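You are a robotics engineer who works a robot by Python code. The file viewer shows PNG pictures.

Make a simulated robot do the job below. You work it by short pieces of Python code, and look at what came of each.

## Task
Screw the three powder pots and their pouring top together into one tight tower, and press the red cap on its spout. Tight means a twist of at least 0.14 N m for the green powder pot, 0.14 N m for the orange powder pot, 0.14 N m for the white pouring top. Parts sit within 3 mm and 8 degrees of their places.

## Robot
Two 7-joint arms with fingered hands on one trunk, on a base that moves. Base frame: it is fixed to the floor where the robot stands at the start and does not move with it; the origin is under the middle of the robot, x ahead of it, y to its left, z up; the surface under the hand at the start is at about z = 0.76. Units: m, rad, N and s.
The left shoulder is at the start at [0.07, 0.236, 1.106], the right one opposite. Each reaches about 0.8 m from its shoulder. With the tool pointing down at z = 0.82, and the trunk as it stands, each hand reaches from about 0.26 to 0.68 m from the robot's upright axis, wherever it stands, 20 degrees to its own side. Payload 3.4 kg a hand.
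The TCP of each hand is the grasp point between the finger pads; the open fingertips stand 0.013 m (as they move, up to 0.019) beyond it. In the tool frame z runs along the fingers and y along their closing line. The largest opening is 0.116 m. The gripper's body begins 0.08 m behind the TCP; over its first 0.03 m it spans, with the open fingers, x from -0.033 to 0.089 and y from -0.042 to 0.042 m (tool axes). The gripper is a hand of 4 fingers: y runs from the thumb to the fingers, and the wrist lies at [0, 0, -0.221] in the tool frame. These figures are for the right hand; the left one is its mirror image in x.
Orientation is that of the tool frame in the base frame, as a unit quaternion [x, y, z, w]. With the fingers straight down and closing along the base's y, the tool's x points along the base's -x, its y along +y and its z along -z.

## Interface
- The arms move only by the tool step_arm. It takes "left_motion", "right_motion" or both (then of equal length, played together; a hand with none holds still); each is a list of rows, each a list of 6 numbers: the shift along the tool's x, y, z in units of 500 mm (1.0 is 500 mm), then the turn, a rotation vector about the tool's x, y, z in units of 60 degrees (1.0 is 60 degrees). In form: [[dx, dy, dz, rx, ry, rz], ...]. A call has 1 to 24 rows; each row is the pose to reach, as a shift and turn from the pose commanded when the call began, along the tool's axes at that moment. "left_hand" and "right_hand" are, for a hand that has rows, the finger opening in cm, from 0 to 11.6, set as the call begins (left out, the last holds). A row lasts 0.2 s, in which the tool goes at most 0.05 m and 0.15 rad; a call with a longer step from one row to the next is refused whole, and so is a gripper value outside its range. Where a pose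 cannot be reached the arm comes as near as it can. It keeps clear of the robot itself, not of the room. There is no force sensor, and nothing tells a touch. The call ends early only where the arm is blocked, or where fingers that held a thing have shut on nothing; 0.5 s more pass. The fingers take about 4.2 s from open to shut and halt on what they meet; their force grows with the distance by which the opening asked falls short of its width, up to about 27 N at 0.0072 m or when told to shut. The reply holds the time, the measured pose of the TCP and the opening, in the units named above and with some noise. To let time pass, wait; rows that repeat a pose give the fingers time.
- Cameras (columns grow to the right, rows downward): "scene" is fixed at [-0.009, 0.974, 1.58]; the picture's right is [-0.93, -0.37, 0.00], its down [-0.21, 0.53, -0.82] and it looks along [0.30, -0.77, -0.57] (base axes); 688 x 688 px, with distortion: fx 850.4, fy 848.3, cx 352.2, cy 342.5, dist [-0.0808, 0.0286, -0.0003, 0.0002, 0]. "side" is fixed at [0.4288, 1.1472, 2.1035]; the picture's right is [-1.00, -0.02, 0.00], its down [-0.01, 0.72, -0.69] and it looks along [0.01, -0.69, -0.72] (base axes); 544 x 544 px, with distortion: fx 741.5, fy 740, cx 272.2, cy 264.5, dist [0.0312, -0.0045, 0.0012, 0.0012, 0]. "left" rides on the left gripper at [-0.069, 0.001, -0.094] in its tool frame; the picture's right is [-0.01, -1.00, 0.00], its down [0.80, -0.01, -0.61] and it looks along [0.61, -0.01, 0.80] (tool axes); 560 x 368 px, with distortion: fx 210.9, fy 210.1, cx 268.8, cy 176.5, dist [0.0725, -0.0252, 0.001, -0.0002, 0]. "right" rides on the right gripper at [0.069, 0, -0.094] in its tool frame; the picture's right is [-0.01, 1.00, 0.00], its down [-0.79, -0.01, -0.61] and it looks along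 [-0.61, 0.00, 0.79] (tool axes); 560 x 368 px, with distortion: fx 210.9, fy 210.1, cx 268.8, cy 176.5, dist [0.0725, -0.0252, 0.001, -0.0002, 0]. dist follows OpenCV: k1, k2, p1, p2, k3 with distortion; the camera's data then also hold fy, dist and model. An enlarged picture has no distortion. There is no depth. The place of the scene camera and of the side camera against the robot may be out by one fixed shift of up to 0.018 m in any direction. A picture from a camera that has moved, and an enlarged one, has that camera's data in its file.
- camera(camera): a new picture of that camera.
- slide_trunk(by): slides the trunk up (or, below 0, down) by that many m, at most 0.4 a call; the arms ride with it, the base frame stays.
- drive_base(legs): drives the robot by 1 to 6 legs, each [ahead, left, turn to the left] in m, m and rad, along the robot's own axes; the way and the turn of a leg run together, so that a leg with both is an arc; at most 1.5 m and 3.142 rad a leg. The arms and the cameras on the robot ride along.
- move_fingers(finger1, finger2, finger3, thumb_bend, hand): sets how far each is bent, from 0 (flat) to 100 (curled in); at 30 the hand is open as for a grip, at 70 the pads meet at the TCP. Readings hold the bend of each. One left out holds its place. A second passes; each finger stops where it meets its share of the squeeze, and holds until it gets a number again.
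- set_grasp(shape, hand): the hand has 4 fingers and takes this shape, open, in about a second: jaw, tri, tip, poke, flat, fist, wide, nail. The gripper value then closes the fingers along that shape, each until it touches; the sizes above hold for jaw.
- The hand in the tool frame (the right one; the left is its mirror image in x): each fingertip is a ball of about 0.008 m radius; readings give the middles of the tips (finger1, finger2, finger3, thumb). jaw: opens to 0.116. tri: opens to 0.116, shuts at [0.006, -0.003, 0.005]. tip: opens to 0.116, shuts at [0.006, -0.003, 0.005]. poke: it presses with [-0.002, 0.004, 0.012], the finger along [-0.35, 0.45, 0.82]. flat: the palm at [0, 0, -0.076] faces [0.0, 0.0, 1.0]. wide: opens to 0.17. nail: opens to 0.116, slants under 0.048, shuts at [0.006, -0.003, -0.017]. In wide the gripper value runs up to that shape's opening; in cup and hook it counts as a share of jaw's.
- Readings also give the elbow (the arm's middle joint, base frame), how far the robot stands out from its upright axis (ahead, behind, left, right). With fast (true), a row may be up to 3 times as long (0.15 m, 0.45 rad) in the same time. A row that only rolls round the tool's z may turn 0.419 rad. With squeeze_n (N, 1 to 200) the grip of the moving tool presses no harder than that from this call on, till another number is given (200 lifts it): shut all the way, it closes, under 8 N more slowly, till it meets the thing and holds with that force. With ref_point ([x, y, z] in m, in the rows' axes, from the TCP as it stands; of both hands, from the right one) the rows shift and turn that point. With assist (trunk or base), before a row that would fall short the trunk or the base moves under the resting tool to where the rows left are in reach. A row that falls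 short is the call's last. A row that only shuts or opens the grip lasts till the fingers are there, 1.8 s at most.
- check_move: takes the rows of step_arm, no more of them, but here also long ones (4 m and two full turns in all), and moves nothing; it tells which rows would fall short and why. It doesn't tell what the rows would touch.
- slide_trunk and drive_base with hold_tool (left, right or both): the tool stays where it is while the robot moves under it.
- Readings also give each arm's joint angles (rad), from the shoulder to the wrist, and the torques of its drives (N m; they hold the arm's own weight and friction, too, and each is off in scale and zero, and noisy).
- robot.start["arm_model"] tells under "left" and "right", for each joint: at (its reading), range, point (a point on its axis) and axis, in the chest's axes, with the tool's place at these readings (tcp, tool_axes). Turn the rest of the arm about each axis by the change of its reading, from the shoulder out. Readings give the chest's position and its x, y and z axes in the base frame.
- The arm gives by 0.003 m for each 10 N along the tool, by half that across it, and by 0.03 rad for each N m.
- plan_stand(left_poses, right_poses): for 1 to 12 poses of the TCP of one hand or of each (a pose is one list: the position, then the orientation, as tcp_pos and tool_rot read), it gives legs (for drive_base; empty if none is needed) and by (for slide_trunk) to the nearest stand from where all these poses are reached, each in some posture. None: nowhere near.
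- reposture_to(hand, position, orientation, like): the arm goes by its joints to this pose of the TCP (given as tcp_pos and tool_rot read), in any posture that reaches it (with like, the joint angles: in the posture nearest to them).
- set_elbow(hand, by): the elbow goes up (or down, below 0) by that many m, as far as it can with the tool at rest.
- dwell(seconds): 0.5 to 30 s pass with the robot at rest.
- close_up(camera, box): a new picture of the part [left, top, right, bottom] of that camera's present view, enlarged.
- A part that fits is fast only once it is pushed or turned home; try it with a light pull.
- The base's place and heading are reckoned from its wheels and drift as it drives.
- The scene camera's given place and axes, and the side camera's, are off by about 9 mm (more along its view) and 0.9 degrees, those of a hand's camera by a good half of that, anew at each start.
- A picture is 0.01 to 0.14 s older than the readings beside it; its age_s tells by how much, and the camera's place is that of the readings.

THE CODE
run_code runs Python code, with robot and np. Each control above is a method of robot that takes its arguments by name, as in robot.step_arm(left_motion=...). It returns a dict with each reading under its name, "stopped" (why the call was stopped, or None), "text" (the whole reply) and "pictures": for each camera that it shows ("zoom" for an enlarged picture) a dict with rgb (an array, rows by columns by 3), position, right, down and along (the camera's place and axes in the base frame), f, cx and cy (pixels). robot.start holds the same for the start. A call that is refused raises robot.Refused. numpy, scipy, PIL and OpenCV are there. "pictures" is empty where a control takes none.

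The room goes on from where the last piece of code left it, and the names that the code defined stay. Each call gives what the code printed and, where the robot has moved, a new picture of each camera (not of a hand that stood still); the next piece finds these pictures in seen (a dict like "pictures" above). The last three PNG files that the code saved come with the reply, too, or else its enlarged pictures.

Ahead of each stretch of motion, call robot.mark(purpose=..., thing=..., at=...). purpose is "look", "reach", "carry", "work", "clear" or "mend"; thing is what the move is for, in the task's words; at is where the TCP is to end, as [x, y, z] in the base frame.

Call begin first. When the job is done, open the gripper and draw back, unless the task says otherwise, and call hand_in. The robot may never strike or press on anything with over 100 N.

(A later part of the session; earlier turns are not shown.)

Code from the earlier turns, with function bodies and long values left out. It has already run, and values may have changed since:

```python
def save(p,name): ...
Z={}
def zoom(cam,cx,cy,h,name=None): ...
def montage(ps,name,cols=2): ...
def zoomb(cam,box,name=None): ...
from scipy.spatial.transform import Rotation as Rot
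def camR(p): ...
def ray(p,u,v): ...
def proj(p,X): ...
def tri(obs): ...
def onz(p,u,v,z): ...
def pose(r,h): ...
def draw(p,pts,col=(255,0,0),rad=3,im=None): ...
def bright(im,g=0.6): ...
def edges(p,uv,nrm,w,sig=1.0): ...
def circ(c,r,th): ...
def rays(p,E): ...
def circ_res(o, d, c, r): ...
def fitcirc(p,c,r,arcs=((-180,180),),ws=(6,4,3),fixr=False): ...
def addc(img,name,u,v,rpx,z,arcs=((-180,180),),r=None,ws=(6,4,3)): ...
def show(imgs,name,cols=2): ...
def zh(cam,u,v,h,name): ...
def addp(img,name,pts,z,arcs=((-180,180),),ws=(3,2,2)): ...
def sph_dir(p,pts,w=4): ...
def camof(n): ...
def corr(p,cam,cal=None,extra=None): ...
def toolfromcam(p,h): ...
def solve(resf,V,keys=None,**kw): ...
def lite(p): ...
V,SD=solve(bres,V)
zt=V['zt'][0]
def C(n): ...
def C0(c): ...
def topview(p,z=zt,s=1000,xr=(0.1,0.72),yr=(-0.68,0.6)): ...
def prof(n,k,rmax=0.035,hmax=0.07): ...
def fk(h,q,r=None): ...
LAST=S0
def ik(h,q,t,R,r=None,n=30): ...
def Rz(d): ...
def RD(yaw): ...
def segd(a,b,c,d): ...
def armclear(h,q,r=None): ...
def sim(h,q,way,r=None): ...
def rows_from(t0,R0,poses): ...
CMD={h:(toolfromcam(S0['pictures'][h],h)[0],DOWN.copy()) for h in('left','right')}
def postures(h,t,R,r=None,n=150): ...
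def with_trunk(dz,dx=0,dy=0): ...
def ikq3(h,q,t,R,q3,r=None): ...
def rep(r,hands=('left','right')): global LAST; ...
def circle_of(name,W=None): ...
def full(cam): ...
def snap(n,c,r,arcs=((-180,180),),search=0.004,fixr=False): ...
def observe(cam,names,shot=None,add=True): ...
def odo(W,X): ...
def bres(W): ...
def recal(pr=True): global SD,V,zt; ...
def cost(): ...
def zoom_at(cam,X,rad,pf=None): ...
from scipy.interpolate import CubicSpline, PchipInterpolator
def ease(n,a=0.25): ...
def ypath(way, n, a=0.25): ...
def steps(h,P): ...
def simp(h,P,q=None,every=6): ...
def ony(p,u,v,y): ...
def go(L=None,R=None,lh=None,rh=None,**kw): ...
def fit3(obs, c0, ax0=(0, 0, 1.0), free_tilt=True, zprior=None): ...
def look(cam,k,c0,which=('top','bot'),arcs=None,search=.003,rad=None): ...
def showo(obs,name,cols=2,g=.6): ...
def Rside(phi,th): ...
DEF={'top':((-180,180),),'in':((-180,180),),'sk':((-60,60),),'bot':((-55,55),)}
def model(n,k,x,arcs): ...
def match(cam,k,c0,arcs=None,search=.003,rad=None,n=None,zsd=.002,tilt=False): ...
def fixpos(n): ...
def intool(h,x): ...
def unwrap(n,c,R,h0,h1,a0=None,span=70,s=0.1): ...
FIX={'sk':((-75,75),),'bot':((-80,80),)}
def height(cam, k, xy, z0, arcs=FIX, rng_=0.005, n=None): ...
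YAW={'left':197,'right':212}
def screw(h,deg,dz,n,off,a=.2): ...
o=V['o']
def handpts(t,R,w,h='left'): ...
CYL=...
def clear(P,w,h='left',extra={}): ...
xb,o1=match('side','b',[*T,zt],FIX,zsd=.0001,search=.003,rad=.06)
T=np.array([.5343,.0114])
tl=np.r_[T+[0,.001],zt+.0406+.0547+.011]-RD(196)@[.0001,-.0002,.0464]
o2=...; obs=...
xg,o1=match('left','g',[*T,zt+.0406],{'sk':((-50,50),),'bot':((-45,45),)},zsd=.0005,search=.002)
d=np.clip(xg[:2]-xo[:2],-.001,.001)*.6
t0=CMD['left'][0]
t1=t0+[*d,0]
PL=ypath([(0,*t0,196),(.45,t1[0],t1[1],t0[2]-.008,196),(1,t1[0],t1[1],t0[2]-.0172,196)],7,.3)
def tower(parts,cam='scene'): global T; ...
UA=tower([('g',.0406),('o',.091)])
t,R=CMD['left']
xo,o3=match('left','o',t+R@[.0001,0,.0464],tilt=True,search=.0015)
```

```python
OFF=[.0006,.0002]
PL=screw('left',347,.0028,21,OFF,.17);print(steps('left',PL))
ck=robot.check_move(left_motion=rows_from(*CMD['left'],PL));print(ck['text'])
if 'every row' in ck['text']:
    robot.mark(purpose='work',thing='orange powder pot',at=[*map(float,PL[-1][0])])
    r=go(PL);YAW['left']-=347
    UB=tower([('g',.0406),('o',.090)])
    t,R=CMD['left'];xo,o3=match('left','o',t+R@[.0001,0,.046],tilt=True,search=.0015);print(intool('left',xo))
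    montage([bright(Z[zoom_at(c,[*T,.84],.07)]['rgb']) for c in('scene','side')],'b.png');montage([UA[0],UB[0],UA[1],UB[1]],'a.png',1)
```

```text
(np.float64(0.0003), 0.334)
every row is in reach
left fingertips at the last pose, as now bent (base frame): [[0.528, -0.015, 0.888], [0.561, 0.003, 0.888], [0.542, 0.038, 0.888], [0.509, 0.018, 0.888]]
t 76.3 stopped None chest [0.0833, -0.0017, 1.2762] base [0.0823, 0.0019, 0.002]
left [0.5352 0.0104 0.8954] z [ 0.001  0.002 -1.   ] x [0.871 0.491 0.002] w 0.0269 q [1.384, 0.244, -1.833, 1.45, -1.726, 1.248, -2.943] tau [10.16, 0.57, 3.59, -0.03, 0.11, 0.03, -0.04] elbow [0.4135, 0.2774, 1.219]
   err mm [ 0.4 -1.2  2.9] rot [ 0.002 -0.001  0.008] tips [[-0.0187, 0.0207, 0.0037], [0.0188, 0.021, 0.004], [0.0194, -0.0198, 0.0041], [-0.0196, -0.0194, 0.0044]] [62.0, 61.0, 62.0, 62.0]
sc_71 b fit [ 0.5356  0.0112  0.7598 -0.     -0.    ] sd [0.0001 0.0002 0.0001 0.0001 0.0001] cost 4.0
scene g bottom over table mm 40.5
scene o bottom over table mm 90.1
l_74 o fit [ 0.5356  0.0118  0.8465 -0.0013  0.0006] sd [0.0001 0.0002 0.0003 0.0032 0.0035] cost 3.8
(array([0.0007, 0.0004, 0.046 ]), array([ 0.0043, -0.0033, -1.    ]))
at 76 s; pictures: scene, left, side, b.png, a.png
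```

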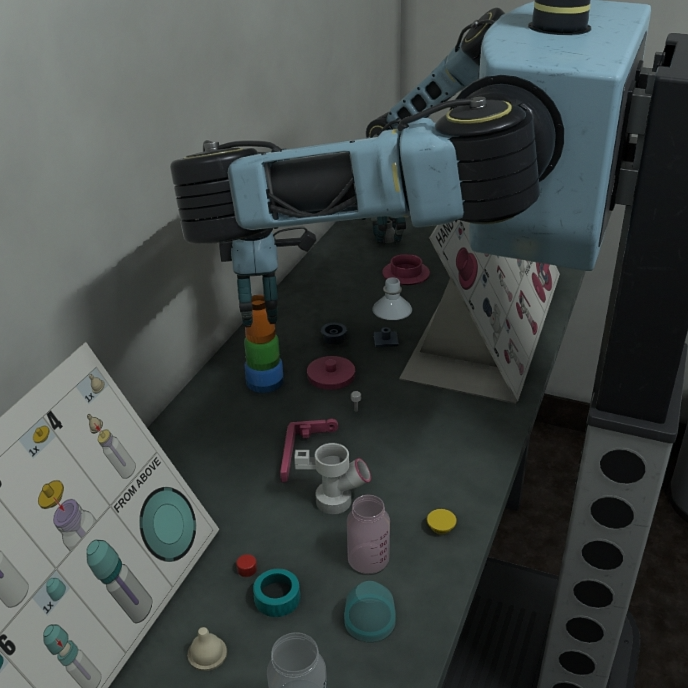

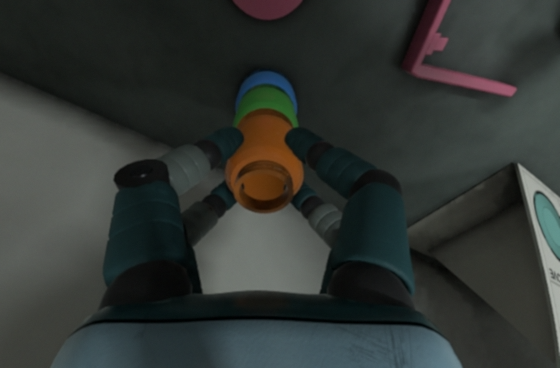

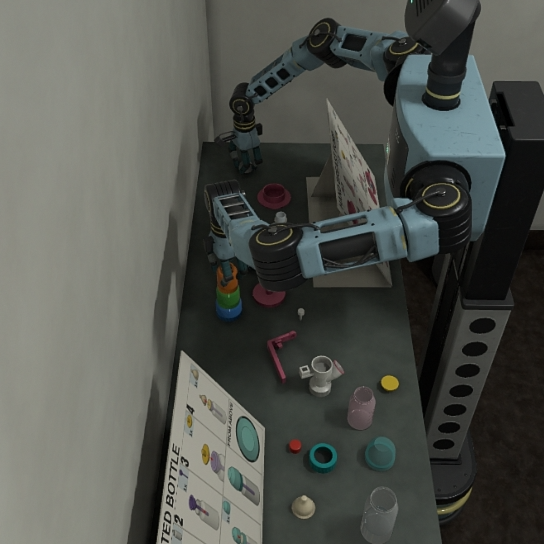

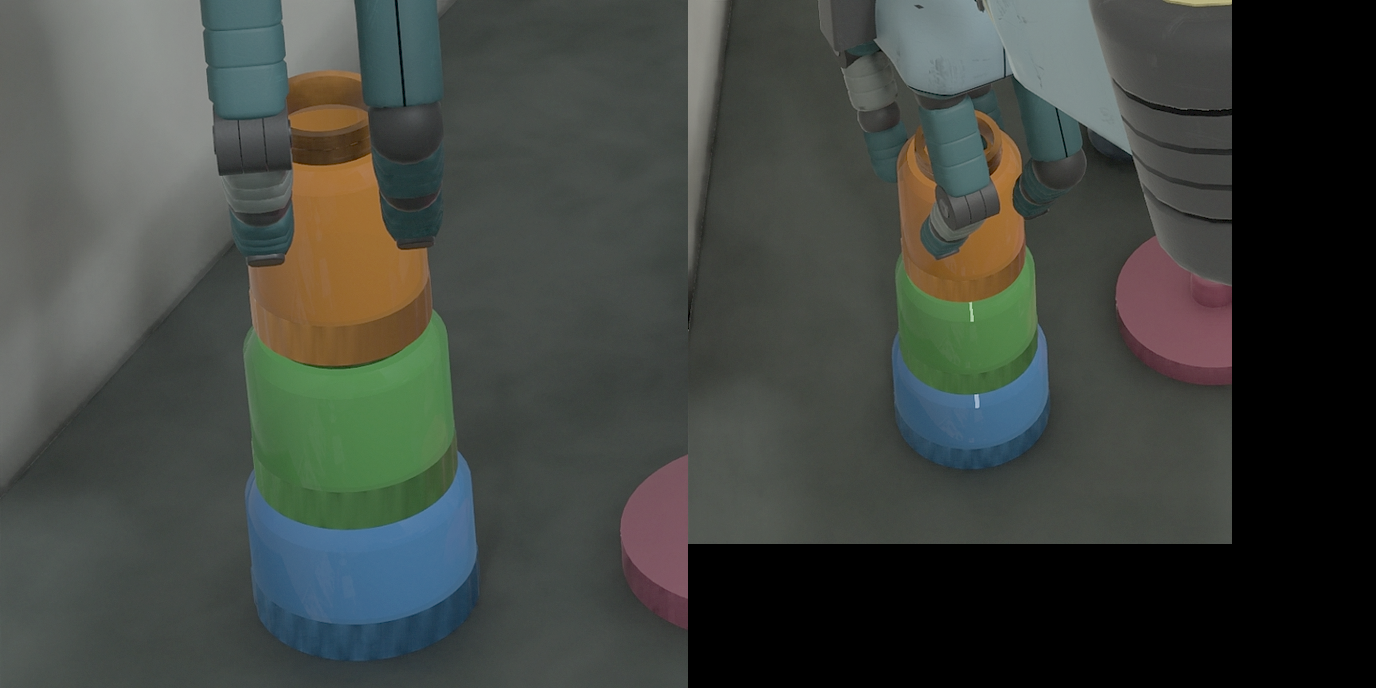

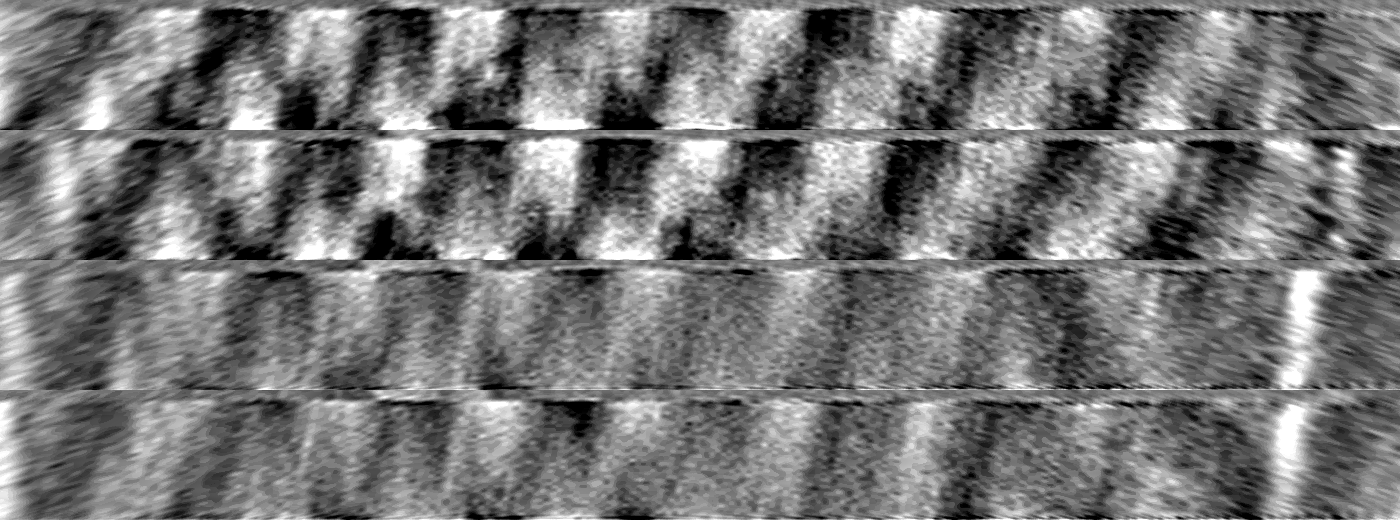

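```python
PL=[CMD['left']]*3+screw('left',-345,0,18,OFF,.17);print(steps('left',PL))
ck=robot.check_move(left_motion=rows_from(*CMD['left'],PL));print(ck['text'][:150])
if 'every row' in ck['text']:
    r=go(PL,None,4.4)
    r=go([CMD['left']]*5,None,0)
    t,R=CMD['left'];P=screw('left',346,.0029,20,OFF,.17);PL=[(t-[0,0,.003],R)]+[(t-[0,0,.004],R) for t,R in P]
    ck=robot.check_move(left_motion=rows_from(*CMD['left'],PL));print(ck['text'][:150])
    if 'every row' in ck['text'] and r['left_gripper_width']<.031:
        r=go(PL);YAW['left']+=345-346
        UC=tower([('g',.0406),('o',.088)])
        t,R=CMD['left'];xo,o3=match('left','o',t+R@[.0005,0,.042],tilt=True,search=.0015);print(intool('left',xo))
        montage([bright(Z[zoom_at(c,[*T,.84],.07)]['rgb']) for c in('scene','side')],'b.png');montage([UB[0],UC[0],UB[1],UC[1]],'a.png',1)
```

```text
(np.float64(0.0002), 0.387)
every row is in reach
left fingertips at the last pose, as now bent (base frame): [[0.521, -0.012, 0.888], [0.558, -0.004, 0.888], [0.548, 0.036, 0.88
t 81.7 stopped None chest [0.0837, -0.001, 1.276] base [0.0823, 0.0018, 0.002]
left [0.5358 0.0126 0.8938] z [-0.006  0.001 -1.   ] x [ 0.969  0.248 -0.006] w 0.0435 q [1.016, 0.253, -1.37, 1.442, -2.103, 1.546, 2.958] tau [11.27, -0.7, 5.02, 2.15, 0.18, -0.02, 0.03] elbow [0.3851, 0.2782, 1.1373]
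   err mm [1.  0.8 1.3] rot [0.001 0.006 0.006] tips [[-0.0195, 0.0301, 0.0053], [0.0191, 0.0304, 0.0039], [0.0193, -0.0309, 0.0034], [-0.0181, -0.0305, 0.0052]] [55.0, 55.0, 55.0, 55.0]
t 84.2 stopped None chest [0.0838, -0.001, 1.276] base [0.0823, 0.0018, 0.002]
left [0.5346 0.0128 0.8923] z [-0.006  0.001 -1.   ] x [ 0.97   0.244 -0.006] w 0.0265 q [1.014, 0.257, -1.37, 1.445, -2.105, 1.545, 2.958] tau [11.53, -0.5, 5.45, 1.9, 0.15, 0.03, 0.03] elbow [0.3824, 0.2813, 1.1381]
   err mm [-0.2  1.  -0.2] rot [0.001 0.006 0.002] tips [[-0.0188, 0.0208, 0.0036], [0.0192, 0.0224, 0.0044], [0.0195, -0.0212, 0.004], [-0.0187, -0.018, 0.0046]] [61.0, 61.0, 61.0, 62.0]
every row is in reach
left fingertips at the last pose, as now bent (base frame): [[0.528, -0.016, 0.882], [0.562, 0.001, 0.882], [0.542, 0.039, 0.882
t 89.0 stopped None chest [0.0835, -0.0012, 1.276] base [0.0823, 0.0018, 0.002]
left [0.5337 0.0098 0.8882] z [ 0.    -0.002 -1.   ] x [ 0.882  0.471 -0.   ] w 0.0266 q [1.372, 0.241, -1.841, 1.442, -1.733, 1.232, -2.967] tau [10.31, 0.74, 3.94, 0.09, 0.4, 0.17, -0.04] elbow [0.4153, 0.2742, 1.2171]
   err mm [-1.1 -1.8  2.6] rot [-0.002 -0.     0.002] tips [[-0.0188, 0.0208, 0.0036], [0.0192, 0.0224, 0.0044], [0.0195, -0.0212, 0.004], [-0.0188, -0.0189, 0.0041]] [61.0, 61.0, 61.0, 62.0]
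sc_77 b fit [ 0.5354  0.01    0.7598 -0.     -0.    ] sd [0.0001 0.0002 0.0001 0.0001 0.0001] cost 4.4
scene g bottom over table mm 40.5
scene o bottom over table mm 87.3
l_80 o fit [ 0.5358  0.011   0.8444 -0.0026  0.0001] sd [0.0001 0.0002 0.0003 0.0032 0.0035] cost 4.5
(array([0.0007, 0.0009, 0.0413]), array([-0.0002, -0.0006, -1.    ]))
at 89 s; pictures: scene, left, side, b.png, a.png
```

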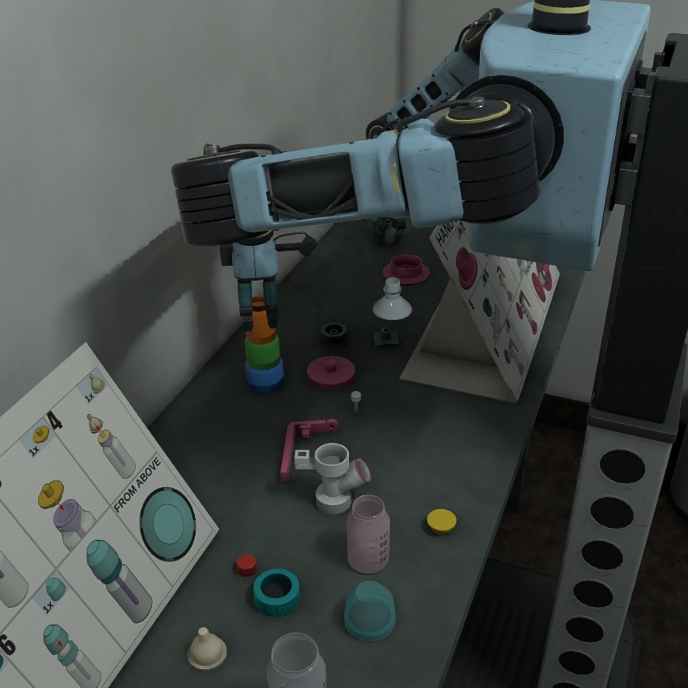

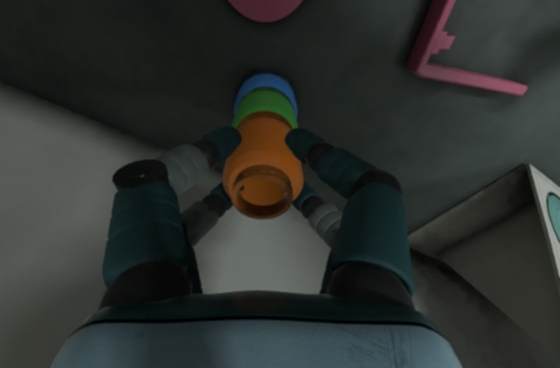

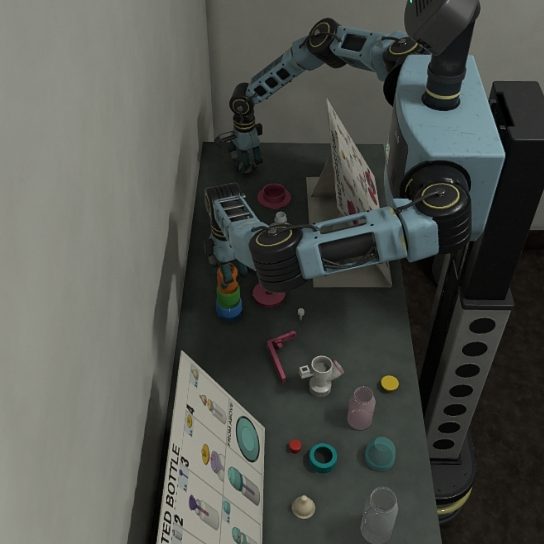

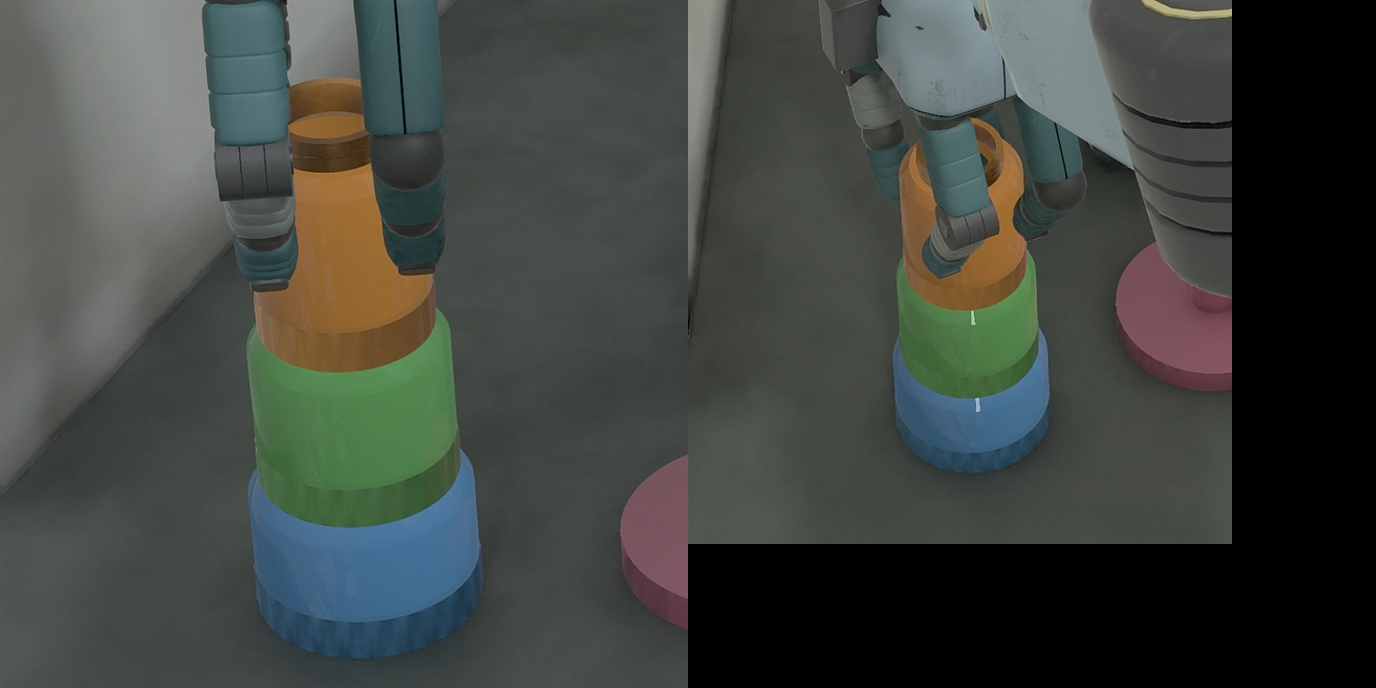

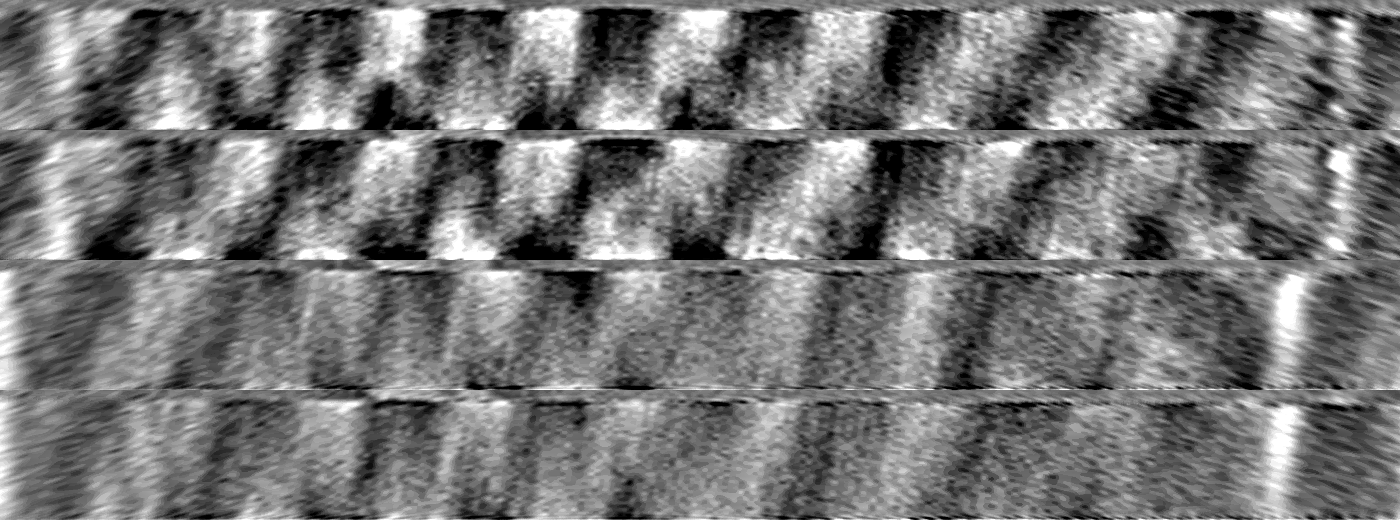

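```python
PHI,TH=-63,15
RH=Rside(PHI,TH);tH=np.r_[T+[0,.0007],zt+.023]-RH@[.019,0,.0045];u=np.array([np.cos(np.radians(PHI)),np.sin(np.radians(PHI)),0])
def spath(way,n,a=.15):
    w_=np.array(way,float);f=PchipInterpolator(w_[:,0],w_[:,1:]);return [(v[:3],Rside(v[3],v[4])) for v in f(ease(n,a))]
t0=CMD['left'][0];y0=YAW['left'];print(y0,Rot.from_matrix(Rside(y0,90).T@CMD['left'][1]).magnitude())
Tz=lambda back,z:np.r_[T,z]-u*back
PL=spath([(0,*t0,y0,90),(.2,*Tz(0.002,.918),-114,88),(.45,*Tz(.035,.92),-73,70),(.7,*Tz(.06,.85),PHI,35),(.86,*Tz(.04,.812),PHI,18),(1,*tH,PHI,TH)],24,.12)
xw,o2=match('right','w',[.5168,-.5267,zt+.001],{'top':((-180,180),),'in':((-180,180),),'sk':((-18,18),(70,110),(-110,-70)),'bot':((-18,18),)},zsd=.002,tilt=True,search=.001);WO=intool('right',xw);print(WO)
tr=np.r_[T,zt+.0873+.0645+.012]-RD(325)@[-.0022,.0007,.014];r0=CMD['right'][0]
PRr=ypath([(0,*r0,212),(.15,r0[0],r0[1]+.008,.82,229),(.55,.527,-.24,.925,274),(.9,tr[0],tr[1]-.015,.947,314),(1,*tr,325)],24,.2)
EX={'blue':(*T,.03,.797),'green':(*T,.0265,.843),'orange':(*T,.023,.90),'oneck':(*T,.016,.912),'lever':(.437,.115,.01,.78)}
print(steps('left',PL),steps('right',PRr),clear(PL,.09,extra=EX));qq=simp('left',PL,every=2);simp('right',PRr)
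def hh(PL,PR,wl,wr):
    m=[]
    for a,c in zip(PL,PR):
        X,r1=handpts(*a,wl,'left');Y,r2=handpts(*c,wr,'right');m.append((np.linalg.norm(X[:,None]-Y[None],axis=2)-r1[:,None]-r2[None]).min())
    return np.round(m,3)
print(hh(PL,PRr,.09,.02))
print(robot.check_move(left_motion=rows_from(*CMD['left'],PL),right_motion=rows_from(*CMD['right'],PRr))['text'])
```

```text
-152 3.466399259703192e-16
r_83 w fit [ 0.5175 -0.5257  0.7615  0.001  -0.0006] sd [0.0003 0.0002 0.0003 0.0063 0.0089] cost 3.3
(array([-0.0011,  0.0003,  0.0133]), array([-0.0018,  0.0027, -1.    ]))
(np.float64(0.0176), 0.166) (np.float64(0.0459), 0.1) {'pump': 0.034, 'bracket': 0.01, 'bottle': 0.113, 'teal': 0.143, 'disc': 0.01, 'knob': 0.035, 'stem': 0.063, 'dia': 0.095, 'blue': 0.014, 'green': 0.017, 'orange': 0.02, 'oneck': 0.021, 'lever': 0.012, 'wall': 0.045, 'table': 0.012, 'posterL': 0.073}
1 [0.535 0.012 0.895] [ 1.38  0.24 -1.83  1.44 -1.72  1.25 -2.84] 0.0 [0.416 0.274 1.217] 0.27
3 [0.535 0.012 0.912] [ 1.39  0.27 -1.79  1.47 -1.71  1.28 -2.54] 0.0 [0.416 0.28  1.222] 0.278
5 [0.534 0.012 0.918] [ 1.39  0.3  -1.77  1.49 -1.7   1.28 -2.26] 0.0 [0.415 0.288 1.222] 0.284
7 [0.529 0.022 0.919] [ 1.36  0.41 -1.74  1.6  -1.72  1.2  -1.96] 0.0 [0.405 0.319 1.218] 0.288
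9 [0.522 0.036 0.92 ] [ 1.32  0.59 -1.72  1.77 -1.81  1.06 -1.69] 0.0 [0.385 0.363 1.212] 0.29
11 [0.517 0.047 0.915] [ 1.24  0.75 -1.71  1.9  -1.92  0.86 -1.58] 0.0 [0.357 0.4   1.202] 0.294
13 [0.511 0.057 0.887] [ 1.07  0.89 -1.72  1.93 -2.11  0.51 -1.53] 0.0 [0.319 0.43  1.18 ] 0.301
15 [0.508 0.063 0.854] [ 0.89  0.92 -1.73  1.82 -2.23  0.11 -1.55] 0.0 [0.294 0.436 1.156] 0.321
17 [0.511 0.058 0.829] [ 0.86  0.83 -1.85  1.6  -2.24 -0.28 -1.56] 0.0 [0.301 0.418 1.137] 0.346
19 [0.518 0.044 0.811] [ 0.8   0.7  -1.88  1.38 -2.27 -0.52 -1.52] 0.0 [0.307 0.39  1.113] 0.358
21 [0.529 0.023 0.803] [ 0.78  0.59 -1.87  1.25 -2.28 -0.57 -1.49] 0.0 [0.315 0.365 1.099] 0.352
23 [0.536 0.01  0.802] [ 0.78  0.55 -1.87  1.21 -2.27 -0.57 -1.48] 0.0 [0.319 0.354 1.094] 0.344
5 [ 0.519 -0.505  0.835] [ 1.4   1.17 -2.09  1.23 -1.38  0.91 -2.52] 0.0 [ 0.276 -0.48   1.239] 0.153
11 [ 0.526 -0.278  0.918] [ 1.63  1.02 -2.07  1.82 -1.66  1.13 -2.3 ] 0.0 [ 0.317 -0.456  1.271] 0.215
17 [ 0.532 -0.05   0.945] [ 1.59  0.37 -1.93  1.62 -1.57  1.22 -2.46] 0.0 [ 0.416 -0.311  1.27 ] 0.246
23 [0.533 0.011 0.938] [ 1.54  0.17 -1.9   1.45 -1.56  1.23 -2.82] 0.0 [ 0.425 -0.256  1.259] 0.24
[0.406 0.404 0.402 0.396 0.378 0.355 0.328 0.299 0.27  0.24  0.209 0.182 0.163 0.149 0.133 0.118 0.105 0.101 0.093 0.076 0.062 0.047 0.036 0.031]
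every row is in reach
left fingertips at the last pose, as now bent (base frame): [[0.558, 0.012, 0.82], [0.555, 0.021, 0.783], [0.516, 0.002, 0.783], [0.523, -0.006, 0.82]]
right fingertips at the last pose, as now bent (base frame): [[0.526, 0.034, 0.934], [0.558, 0.014, 0.935], [0.54, -0.013, 0.934], [0.51, 0.01, 0.934]]
at 89 s; pictures: scene, side, 304_zoom.png
```

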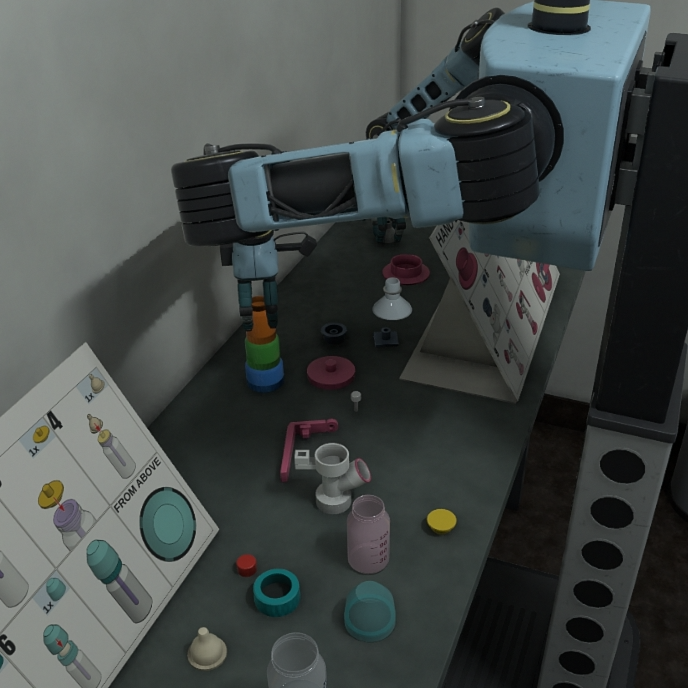

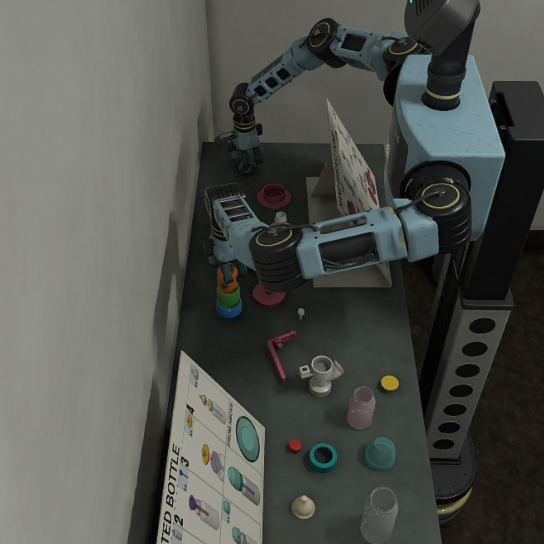

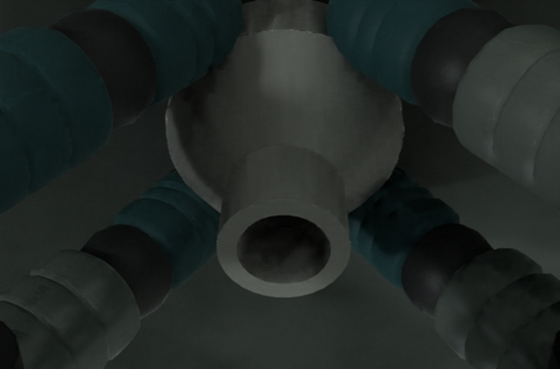

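```python
PHI=-71
RH=Rside(PHI,TH);tH=np.r_[T+[0,.0007],zt+.023]-RH@[.019,0,.0045];u=np.array([np.cos(np.radians(-67)),np.sin(np.radians(-67)),0])
PL=spath([(0,*t0,y0,90),(.2,*Tz(0.002,.916),-120,87),(.45,*Tz(.025,.918),-83,70),(.68,*Tz(.04,.865),-63,42),(.86,*Tz(.028,.82),-66,21),(1,*tH,PHI,TH)],24,.12)
def foreclear(h,P,q=None):
    q=LAST[h+'_joint angles'] if q is None else q;out={}
    for t,R in P:
        q,e=ik(h,q,t,R);pts=fk(h,q)[2];X=pts[5]+np.linspace(0,1,20)[:,None]*(pts[3]-pts[5]);rad=np.linspace(.04,.06,20)
        for k in('pump','bracket','bottle'):
            x,y,r_,z=CYL[k];d=np.hypot(np.maximum(np.hypot(X[:,0]-x,X[:,1]-y)-r_,0),np.maximum(X[:,2]-z,0))-rad;out[k]=min(out.get(k,9),round(float(d.min()),3))
        nrm=np.array([-.262,0,.148]);nrm/=np.linalg.norm(nrm);d=np.hypot(np.maximum((X-[.445,0,zt])@nrm,0),np.maximum(.32-X[:,1],0))-rad;out['posterL']=min(out.get('posterL',9),round(float(d.min()),3))
    return out
tr=np.r_[T,zt+.0873+.0645+.012]-RD(327)@[-.0012,.0003,.0135]
PRr=ypath([(0,*r0,212),(.15,r0[0],r0[1]+.008,.82,229),(.55,.527,-.24,.925,274),(.9,tr[0],tr[1]-.015,.947,315),(1,*tr,327)],24,.2)
print(steps('left',PL),clear(PL,.086,extra=EX),foreclear('left',PL));qq=simp('left',PL,every=2);print(hh(PL,PRr,.086,.02))
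print(robot.check_move(left_motion=rows_from(*CMD['left'],PL),right_motion=rows_from(*CMD['right'],PRr))['text'])
```

```text
(np.float64(0.0142), 0.139) {'pump': 0.057, 'bracket': 0.033, 'bottle': 0.136, 'teal': 0.162, 'disc': 0.013, 'knob': 0.038, 'stem': 0.071, 'dia': 0.101, 'blue': 0.012, 'green': 0.015, 'orange': 0.018, 'oneck': 0.019, 'lever': 0.028, 'wall': 0.045, 'table': 0.012, 'posterL': 0.065} {'pump': 0.061, 'bracket': 0.038, 'bottle': 0.118, 'posterL': 0.067}
1 [0.535 0.012 0.894] [ 1.38  0.24 -1.83  1.43 -1.72  1.25 -2.87] 0.0 [0.416 0.274 1.217] 0.27
3 [0.535 0.012 0.911] [ 1.39  0.27 -1.79  1.46 -1.7   1.27 -2.62] 0.0 [0.416 0.28  1.222] 0.28
5 [0.534 0.012 0.916] [ 1.38  0.3  -1.77  1.48 -1.68  1.26 -2.39] 0.0 [0.414 0.29  1.221] 0.287
7 [0.531 0.019 0.917] [ 1.36  0.4  -1.73  1.56 -1.68  1.2  -2.17] 0.0 [0.406 0.316 1.216] 0.294
9 [0.527 0.029 0.918] [ 1.31  0.55 -1.71  1.69 -1.72  1.07 -1.96] 0.0 [0.389 0.353 1.209] 0.3
11 [0.524 0.037 0.914] [ 1.24  0.69 -1.69  1.81 -1.81  0.89 -1.79] 0.0 [0.366 0.387 1.2  ] 0.301
13 [0.521 0.044 0.89 ] [ 1.1   0.82 -1.69  1.88 -2.03  0.6  -1.59] 0.0 [0.334 0.415 1.179] 0.296
15 [0.52  0.047 0.864] [ 0.92  0.87 -1.67  1.83 -2.23  0.29 -1.51] 0.0 [0.306 0.425 1.154] 0.304
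17 [0.521 0.043 0.839] [ 0.96  0.8  -1.89  1.64 -2.14 -0.15 -1.59] 0.0 [0.317 0.412 1.148] 0.328
19 [0.525 0.035 0.819] [ 0.95  0.66 -2.03  1.4  -2.21 -0.49 -1.49] 0.0 [0.332 0.383 1.132] 0.353
21 [0.531 0.02  0.806] [ 0.93  0.53 -2.08  1.18 -2.28 -0.67 -1.38] 0.0 [0.341 0.351 1.116] 0.36
23 [0.536 0.01  0.802] [ 0.93  0.46 -2.1   1.09 -2.31 -0.72 -1.32] 0.0 [0.346 0.335 1.112] 0.357
[0.406 0.403 0.401 0.397 0.384 0.361 0.332 0.3   0.267 0.233 0.199 0.17  0.148 0.129 0.109 0.089 0.077 0.076 0.069 0.057 0.049 0.04  0.034 0.031]
every row is in reach
left fingertips at the last pose, as now bent (base frame): [[0.558, 0.009, 0.82], [0.556, 0.018, 0.783], [0.515, 0.004, 0.783], [0.52, -0.004, 0.82]]
right fingertips at the last pose, as now bent (base frame): [[0.526, 0.033, 0.933], [0.559, 0.014, 0.934], [0.541, -0.013, 0.933], [0.511, 0.009, 0.933]]
at 89 s; pictures: scene, side
```

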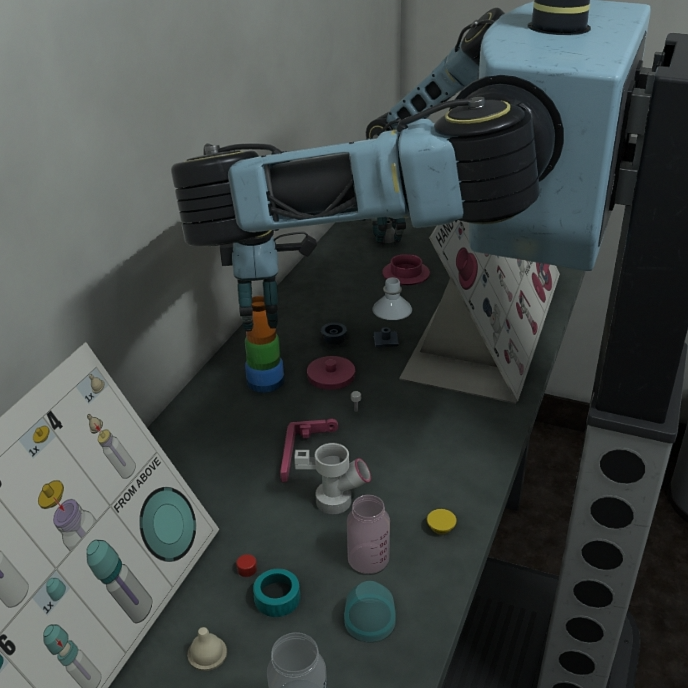

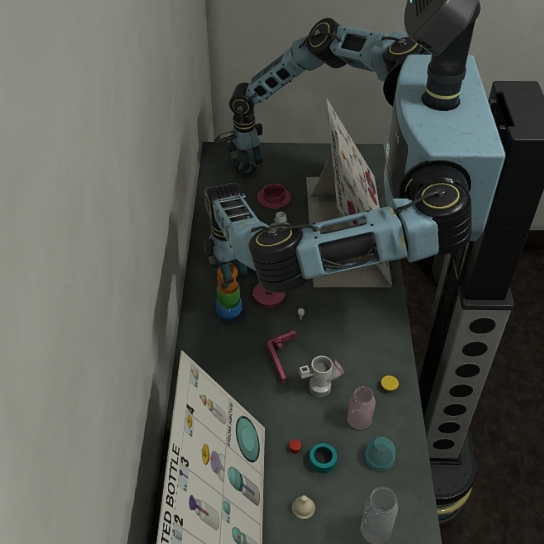

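```python
PHI=-69
RH=Rside(PHI,TH);tH=np.r_[T+[0,.0007],zt+.023]-RH@[.019,0,.0045];u=np.array([np.cos(np.radians(-64)),np.sin(np.radians(-64)),0])
PL=spath([(0,*t0,y0,90),(.2,*Tz(0.002,.916),-119,87),(.45,*Tz(.025,.918),-81,70),(.68,*Tz(.038,.865),-60,42),(.86,*Tz(.027,.82),-64,21),(1,*tH,PHI,TH)],24,.12)
print(steps('left',PL),clear(PL,.09,extra=EX),foreclear('left',PL))
ck=robot.check_move(left_motion=rows_from(*CMD['left'],PL),right_motion=rows_from(*CMD['right'],PRr))['text'];print(ck[:200])
if 'every row' in ck and steps('left',PL)[1]<.15:
    robot.mark(purpose='clear',thing='orange powder pot',at=[*map(float,t0)])
    r=go([CMD['left']],None,4.4)
    robot.mark(purpose='carry',thing='white pouring top',at=[*map(float,tr-[0,0,.017])])
    r=go(PL,PRr,9.0);YAW['right']=327
    UD=tower([('g',.0406),('o',.088)])
    montage([bright(Z[zoom_at(c,[*T,.86],.1)]['rgb']) for c in('scene','side')],'b.png')
```

```text
(np.float64(0.0142), 0.141) {'pump': 0.051, 'bracket': 0.028, 'bottle': 0.131, 'teal': 0.161, 'disc': 0.011, 'knob': 0.036, 'stem': 0.07, 'dia': 0.099, 'blue': 0.014, 'green': 0.017, 'orange': 0.019, 'oneck': 0.021, 'lever': 0.023, 'wall': 0.045, 'table': 0.012, 'posterL': 0.071} {'pump': 0.053, 'bracket': 0.031, 'bottle': 0.1, 'posterL': 0.072}
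every row is in reach
left fingertips at the last pose, as now bent (base frame): [[0.558, 0.01, 0.82], [0.556, 0.019, 0.783], [0.515, 0.004, 0.783], [0.521, -0.005, 0.82]]
right fingertips at the las
t 90.6 stopped None chest [0.0838, -0.001, 1.276] base [0.0823, 0.0019, 0.002]
left [0.5345 0.0115 0.8868] z [-0.001 -0.002 -1.   ] x [ 0.882  0.471 -0.002] w 0.0448 q [1.37, 0.239, -1.843, 1.438, -1.733, 1.23, -2.971] tau [11.87, -0.15, 5.41, -0.56, 0.13, -0.08, 0.04] elbow [0.4147, 0.2743, 1.2119]
   err mm [-0.3 -0.1  1.2] rot [-0.002  0.001  0.002] tips [[-0.0193, 0.0305, 0.0044], [0.019, 0.0302, 0.0047], [0.019, -0.0298, 0.0047], [-0.0186, -0.0299, 0.0044]] [55.0, 55.0, 55.0, 54.0]
t 97.0 stopped None chest [0.085, 0.0009, 1.2778] base [0.0823, 0.0018, 0.002]
left [0.5352 0.0106 0.8036] z [ 0.346 -0.9   -0.264] x [-0.101  0.244 -0.964] w 0.0877 q [0.81, 0.525, -1.881, 1.143, -2.487, -0.614, -1.283] tau [8.86, 1.81, 3.91, 1.1, 0.32, -0.73, 0.02] elbow [0.3241, 0.349, 1.0976]
right [0.5334 0.0104 0.9371] z [-0.001 -0.004 -1.   ] x [-0.838  0.546 -0.001] w 0.0181 q [1.536, 0.182, -1.894, 1.466, -1.574, 1.241, -2.841] tau [13.84, -0.37, 5.07, -0.29, 0.01, -0.08, 0.05] elbow [0.4238, -0.2582, 1.2593]
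   err mm [-0.4  0.4  1.2] rot [0.003 0.008 0.003] tips [[-0.0189, 0.0531, 0.0034], [0.0195, 0.0534, 0.0038], [0.019, -0.0533, 0.0042], [-0.0187, -0.0528, 0.0042]] [39.0, 39.0, 39.0, 40.0]
   err mm [-0.8 -0.  -0. ] rot [-0.004  0.001 -0.002] tips [[0.0188, 0.0157, 0.0037], [-0.019, 0.0168, 0.0035], [-0.0192, -0.0162, 0.0041], [0.0196, -0.0139, 0.0037]] [66.0, 64.0, 65.0, 65.0]
sc_84 b fit [ 0.5375  0.0109  0.7598 -0.      0.    ] sd [0.0002 0.0002 0.0001 0.0001 0.0001] cost 9.7
scene g bottom over table mm 37.4
scene o bottom over table mm 87.6
at 97 s; pictures: scene, right, left, side, b.png
```

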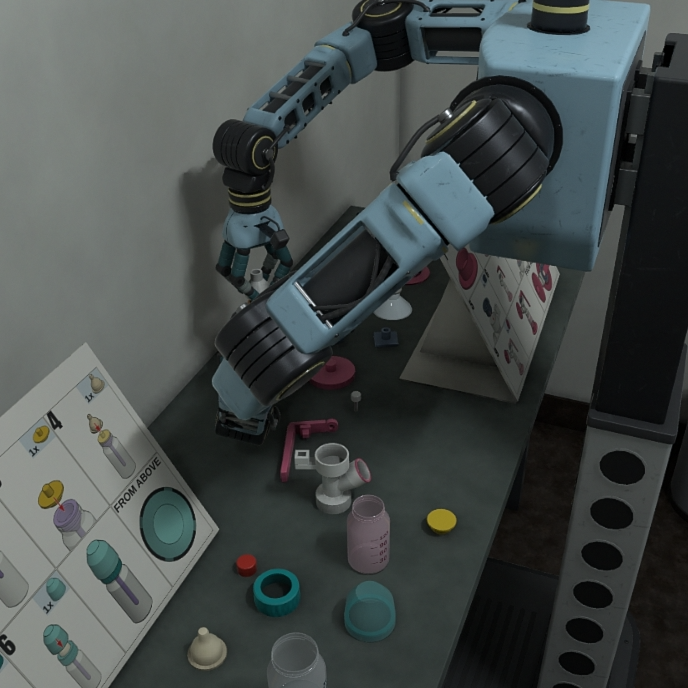

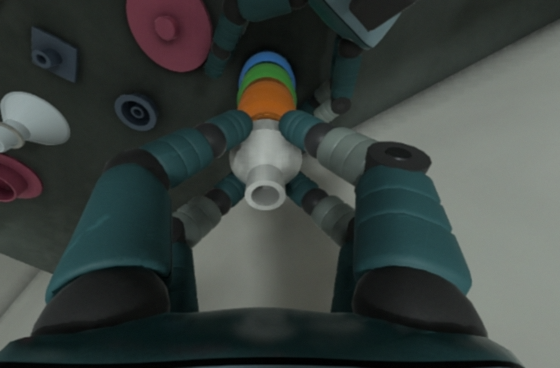

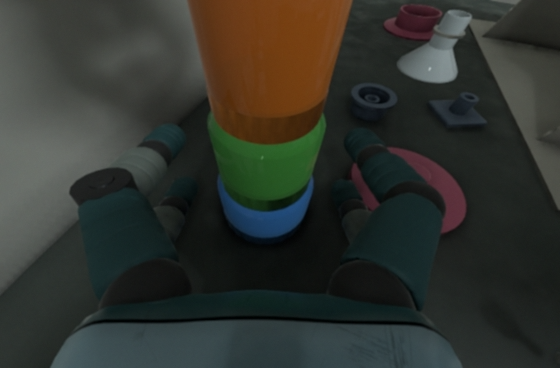

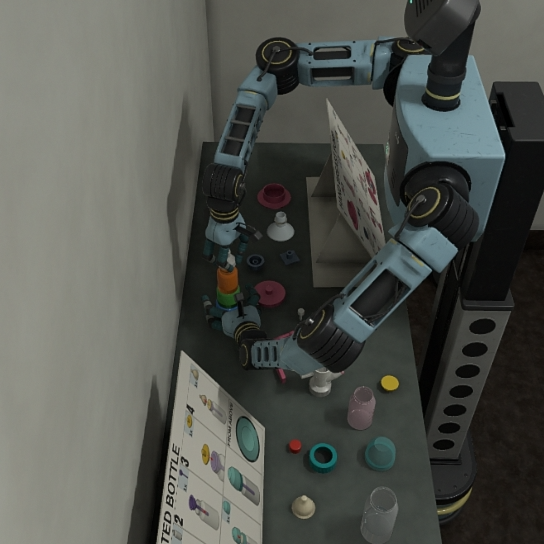

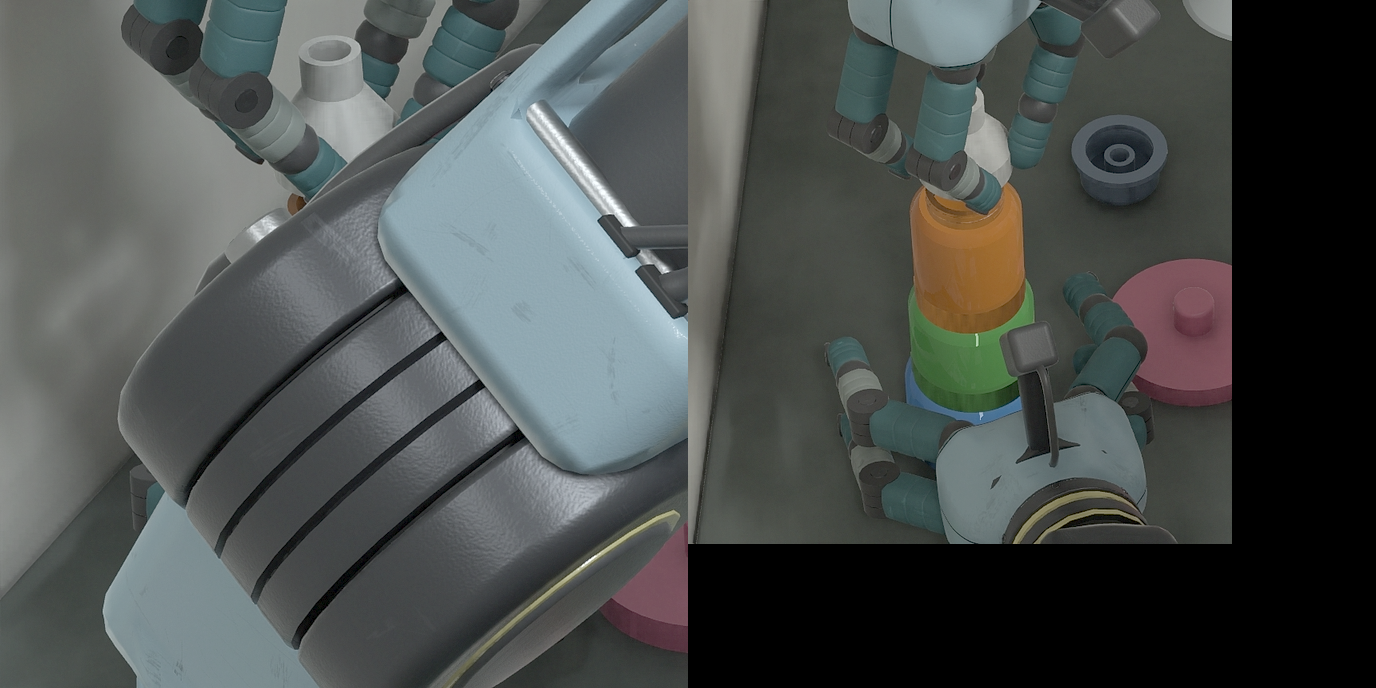

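```python
T=np.array([.5354,.010])
NEAR={'sk':((-60,60),),'bot':((-55,55),)}
xs,o0=match('side','o',[*T,zt+.0873],{'sk':((-70,60),),'bot':((-70,40),)},zsd=.0001,search=.002,rad=.06)
xb,o1=match('left','b',[*T,zt],NEAR,zsd=.002,search=.003,rad=.05)
xg,o2=match('left','g',[*T,zt+.0405],NEAR,zsd=.002,search=.003,rad=.04)
xo,o3=match('left','o',[*T,zt+.0873],NEAR,zsd=.002,search=.003,n=zoom_at('left',[*T,zt+.09],.035))
def stack(o1,o2,o3,hg,ho): return o1+[(n,h+hg,r,E) for n,h,r,E in o2]+[(n,h+ho,r,E) for n,h,r,E in o3]
x=fit3(stack(o1,o2,o3,.0405,.0873),[*T,zt],free_tilt=False)
print('pinch point in tool',intool('left',x+[0,0,.023,0,0]))
showo(o1+o2+o3+o0,'a.png')
```

```text
si_89 o fit [ 0.5351  0.0101  0.8471  0.     -0.    ] sd [0.0001 0.0001 0.0001 0.0001 0.0001] cost 2.6
l_90 b fit [ 0.5352  0.0097  0.7607  0.     -0.    ] sd [0.0002 0.0004 0.0013 0.0001 0.0001] cost 5.4
l_91 g fit [ 0.5351  0.0095  0.8005 -0.     -0.    ] sd [0.0002 0.0005 0.0011 0.0001 0.0001] cost 2.2
l_92 o fit [ 0.535   0.0097  0.8479  0.     -0.    ] sd [0.0003 0.0006 0.0006 0.0001 0.0001] cost 2.0
fit [ 0.5351  0.0097  0.7605 -0.     -0.    ] sd [0.0001 0.0001 0.0002 0.0001 0.0001] cost 11.7
pinch point in tool (array([ 0.0182, -0.0006,  0.0053]), array([-0.9648, -0.0048, -0.263 ]))
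at 97 s; pictures: a.png
```

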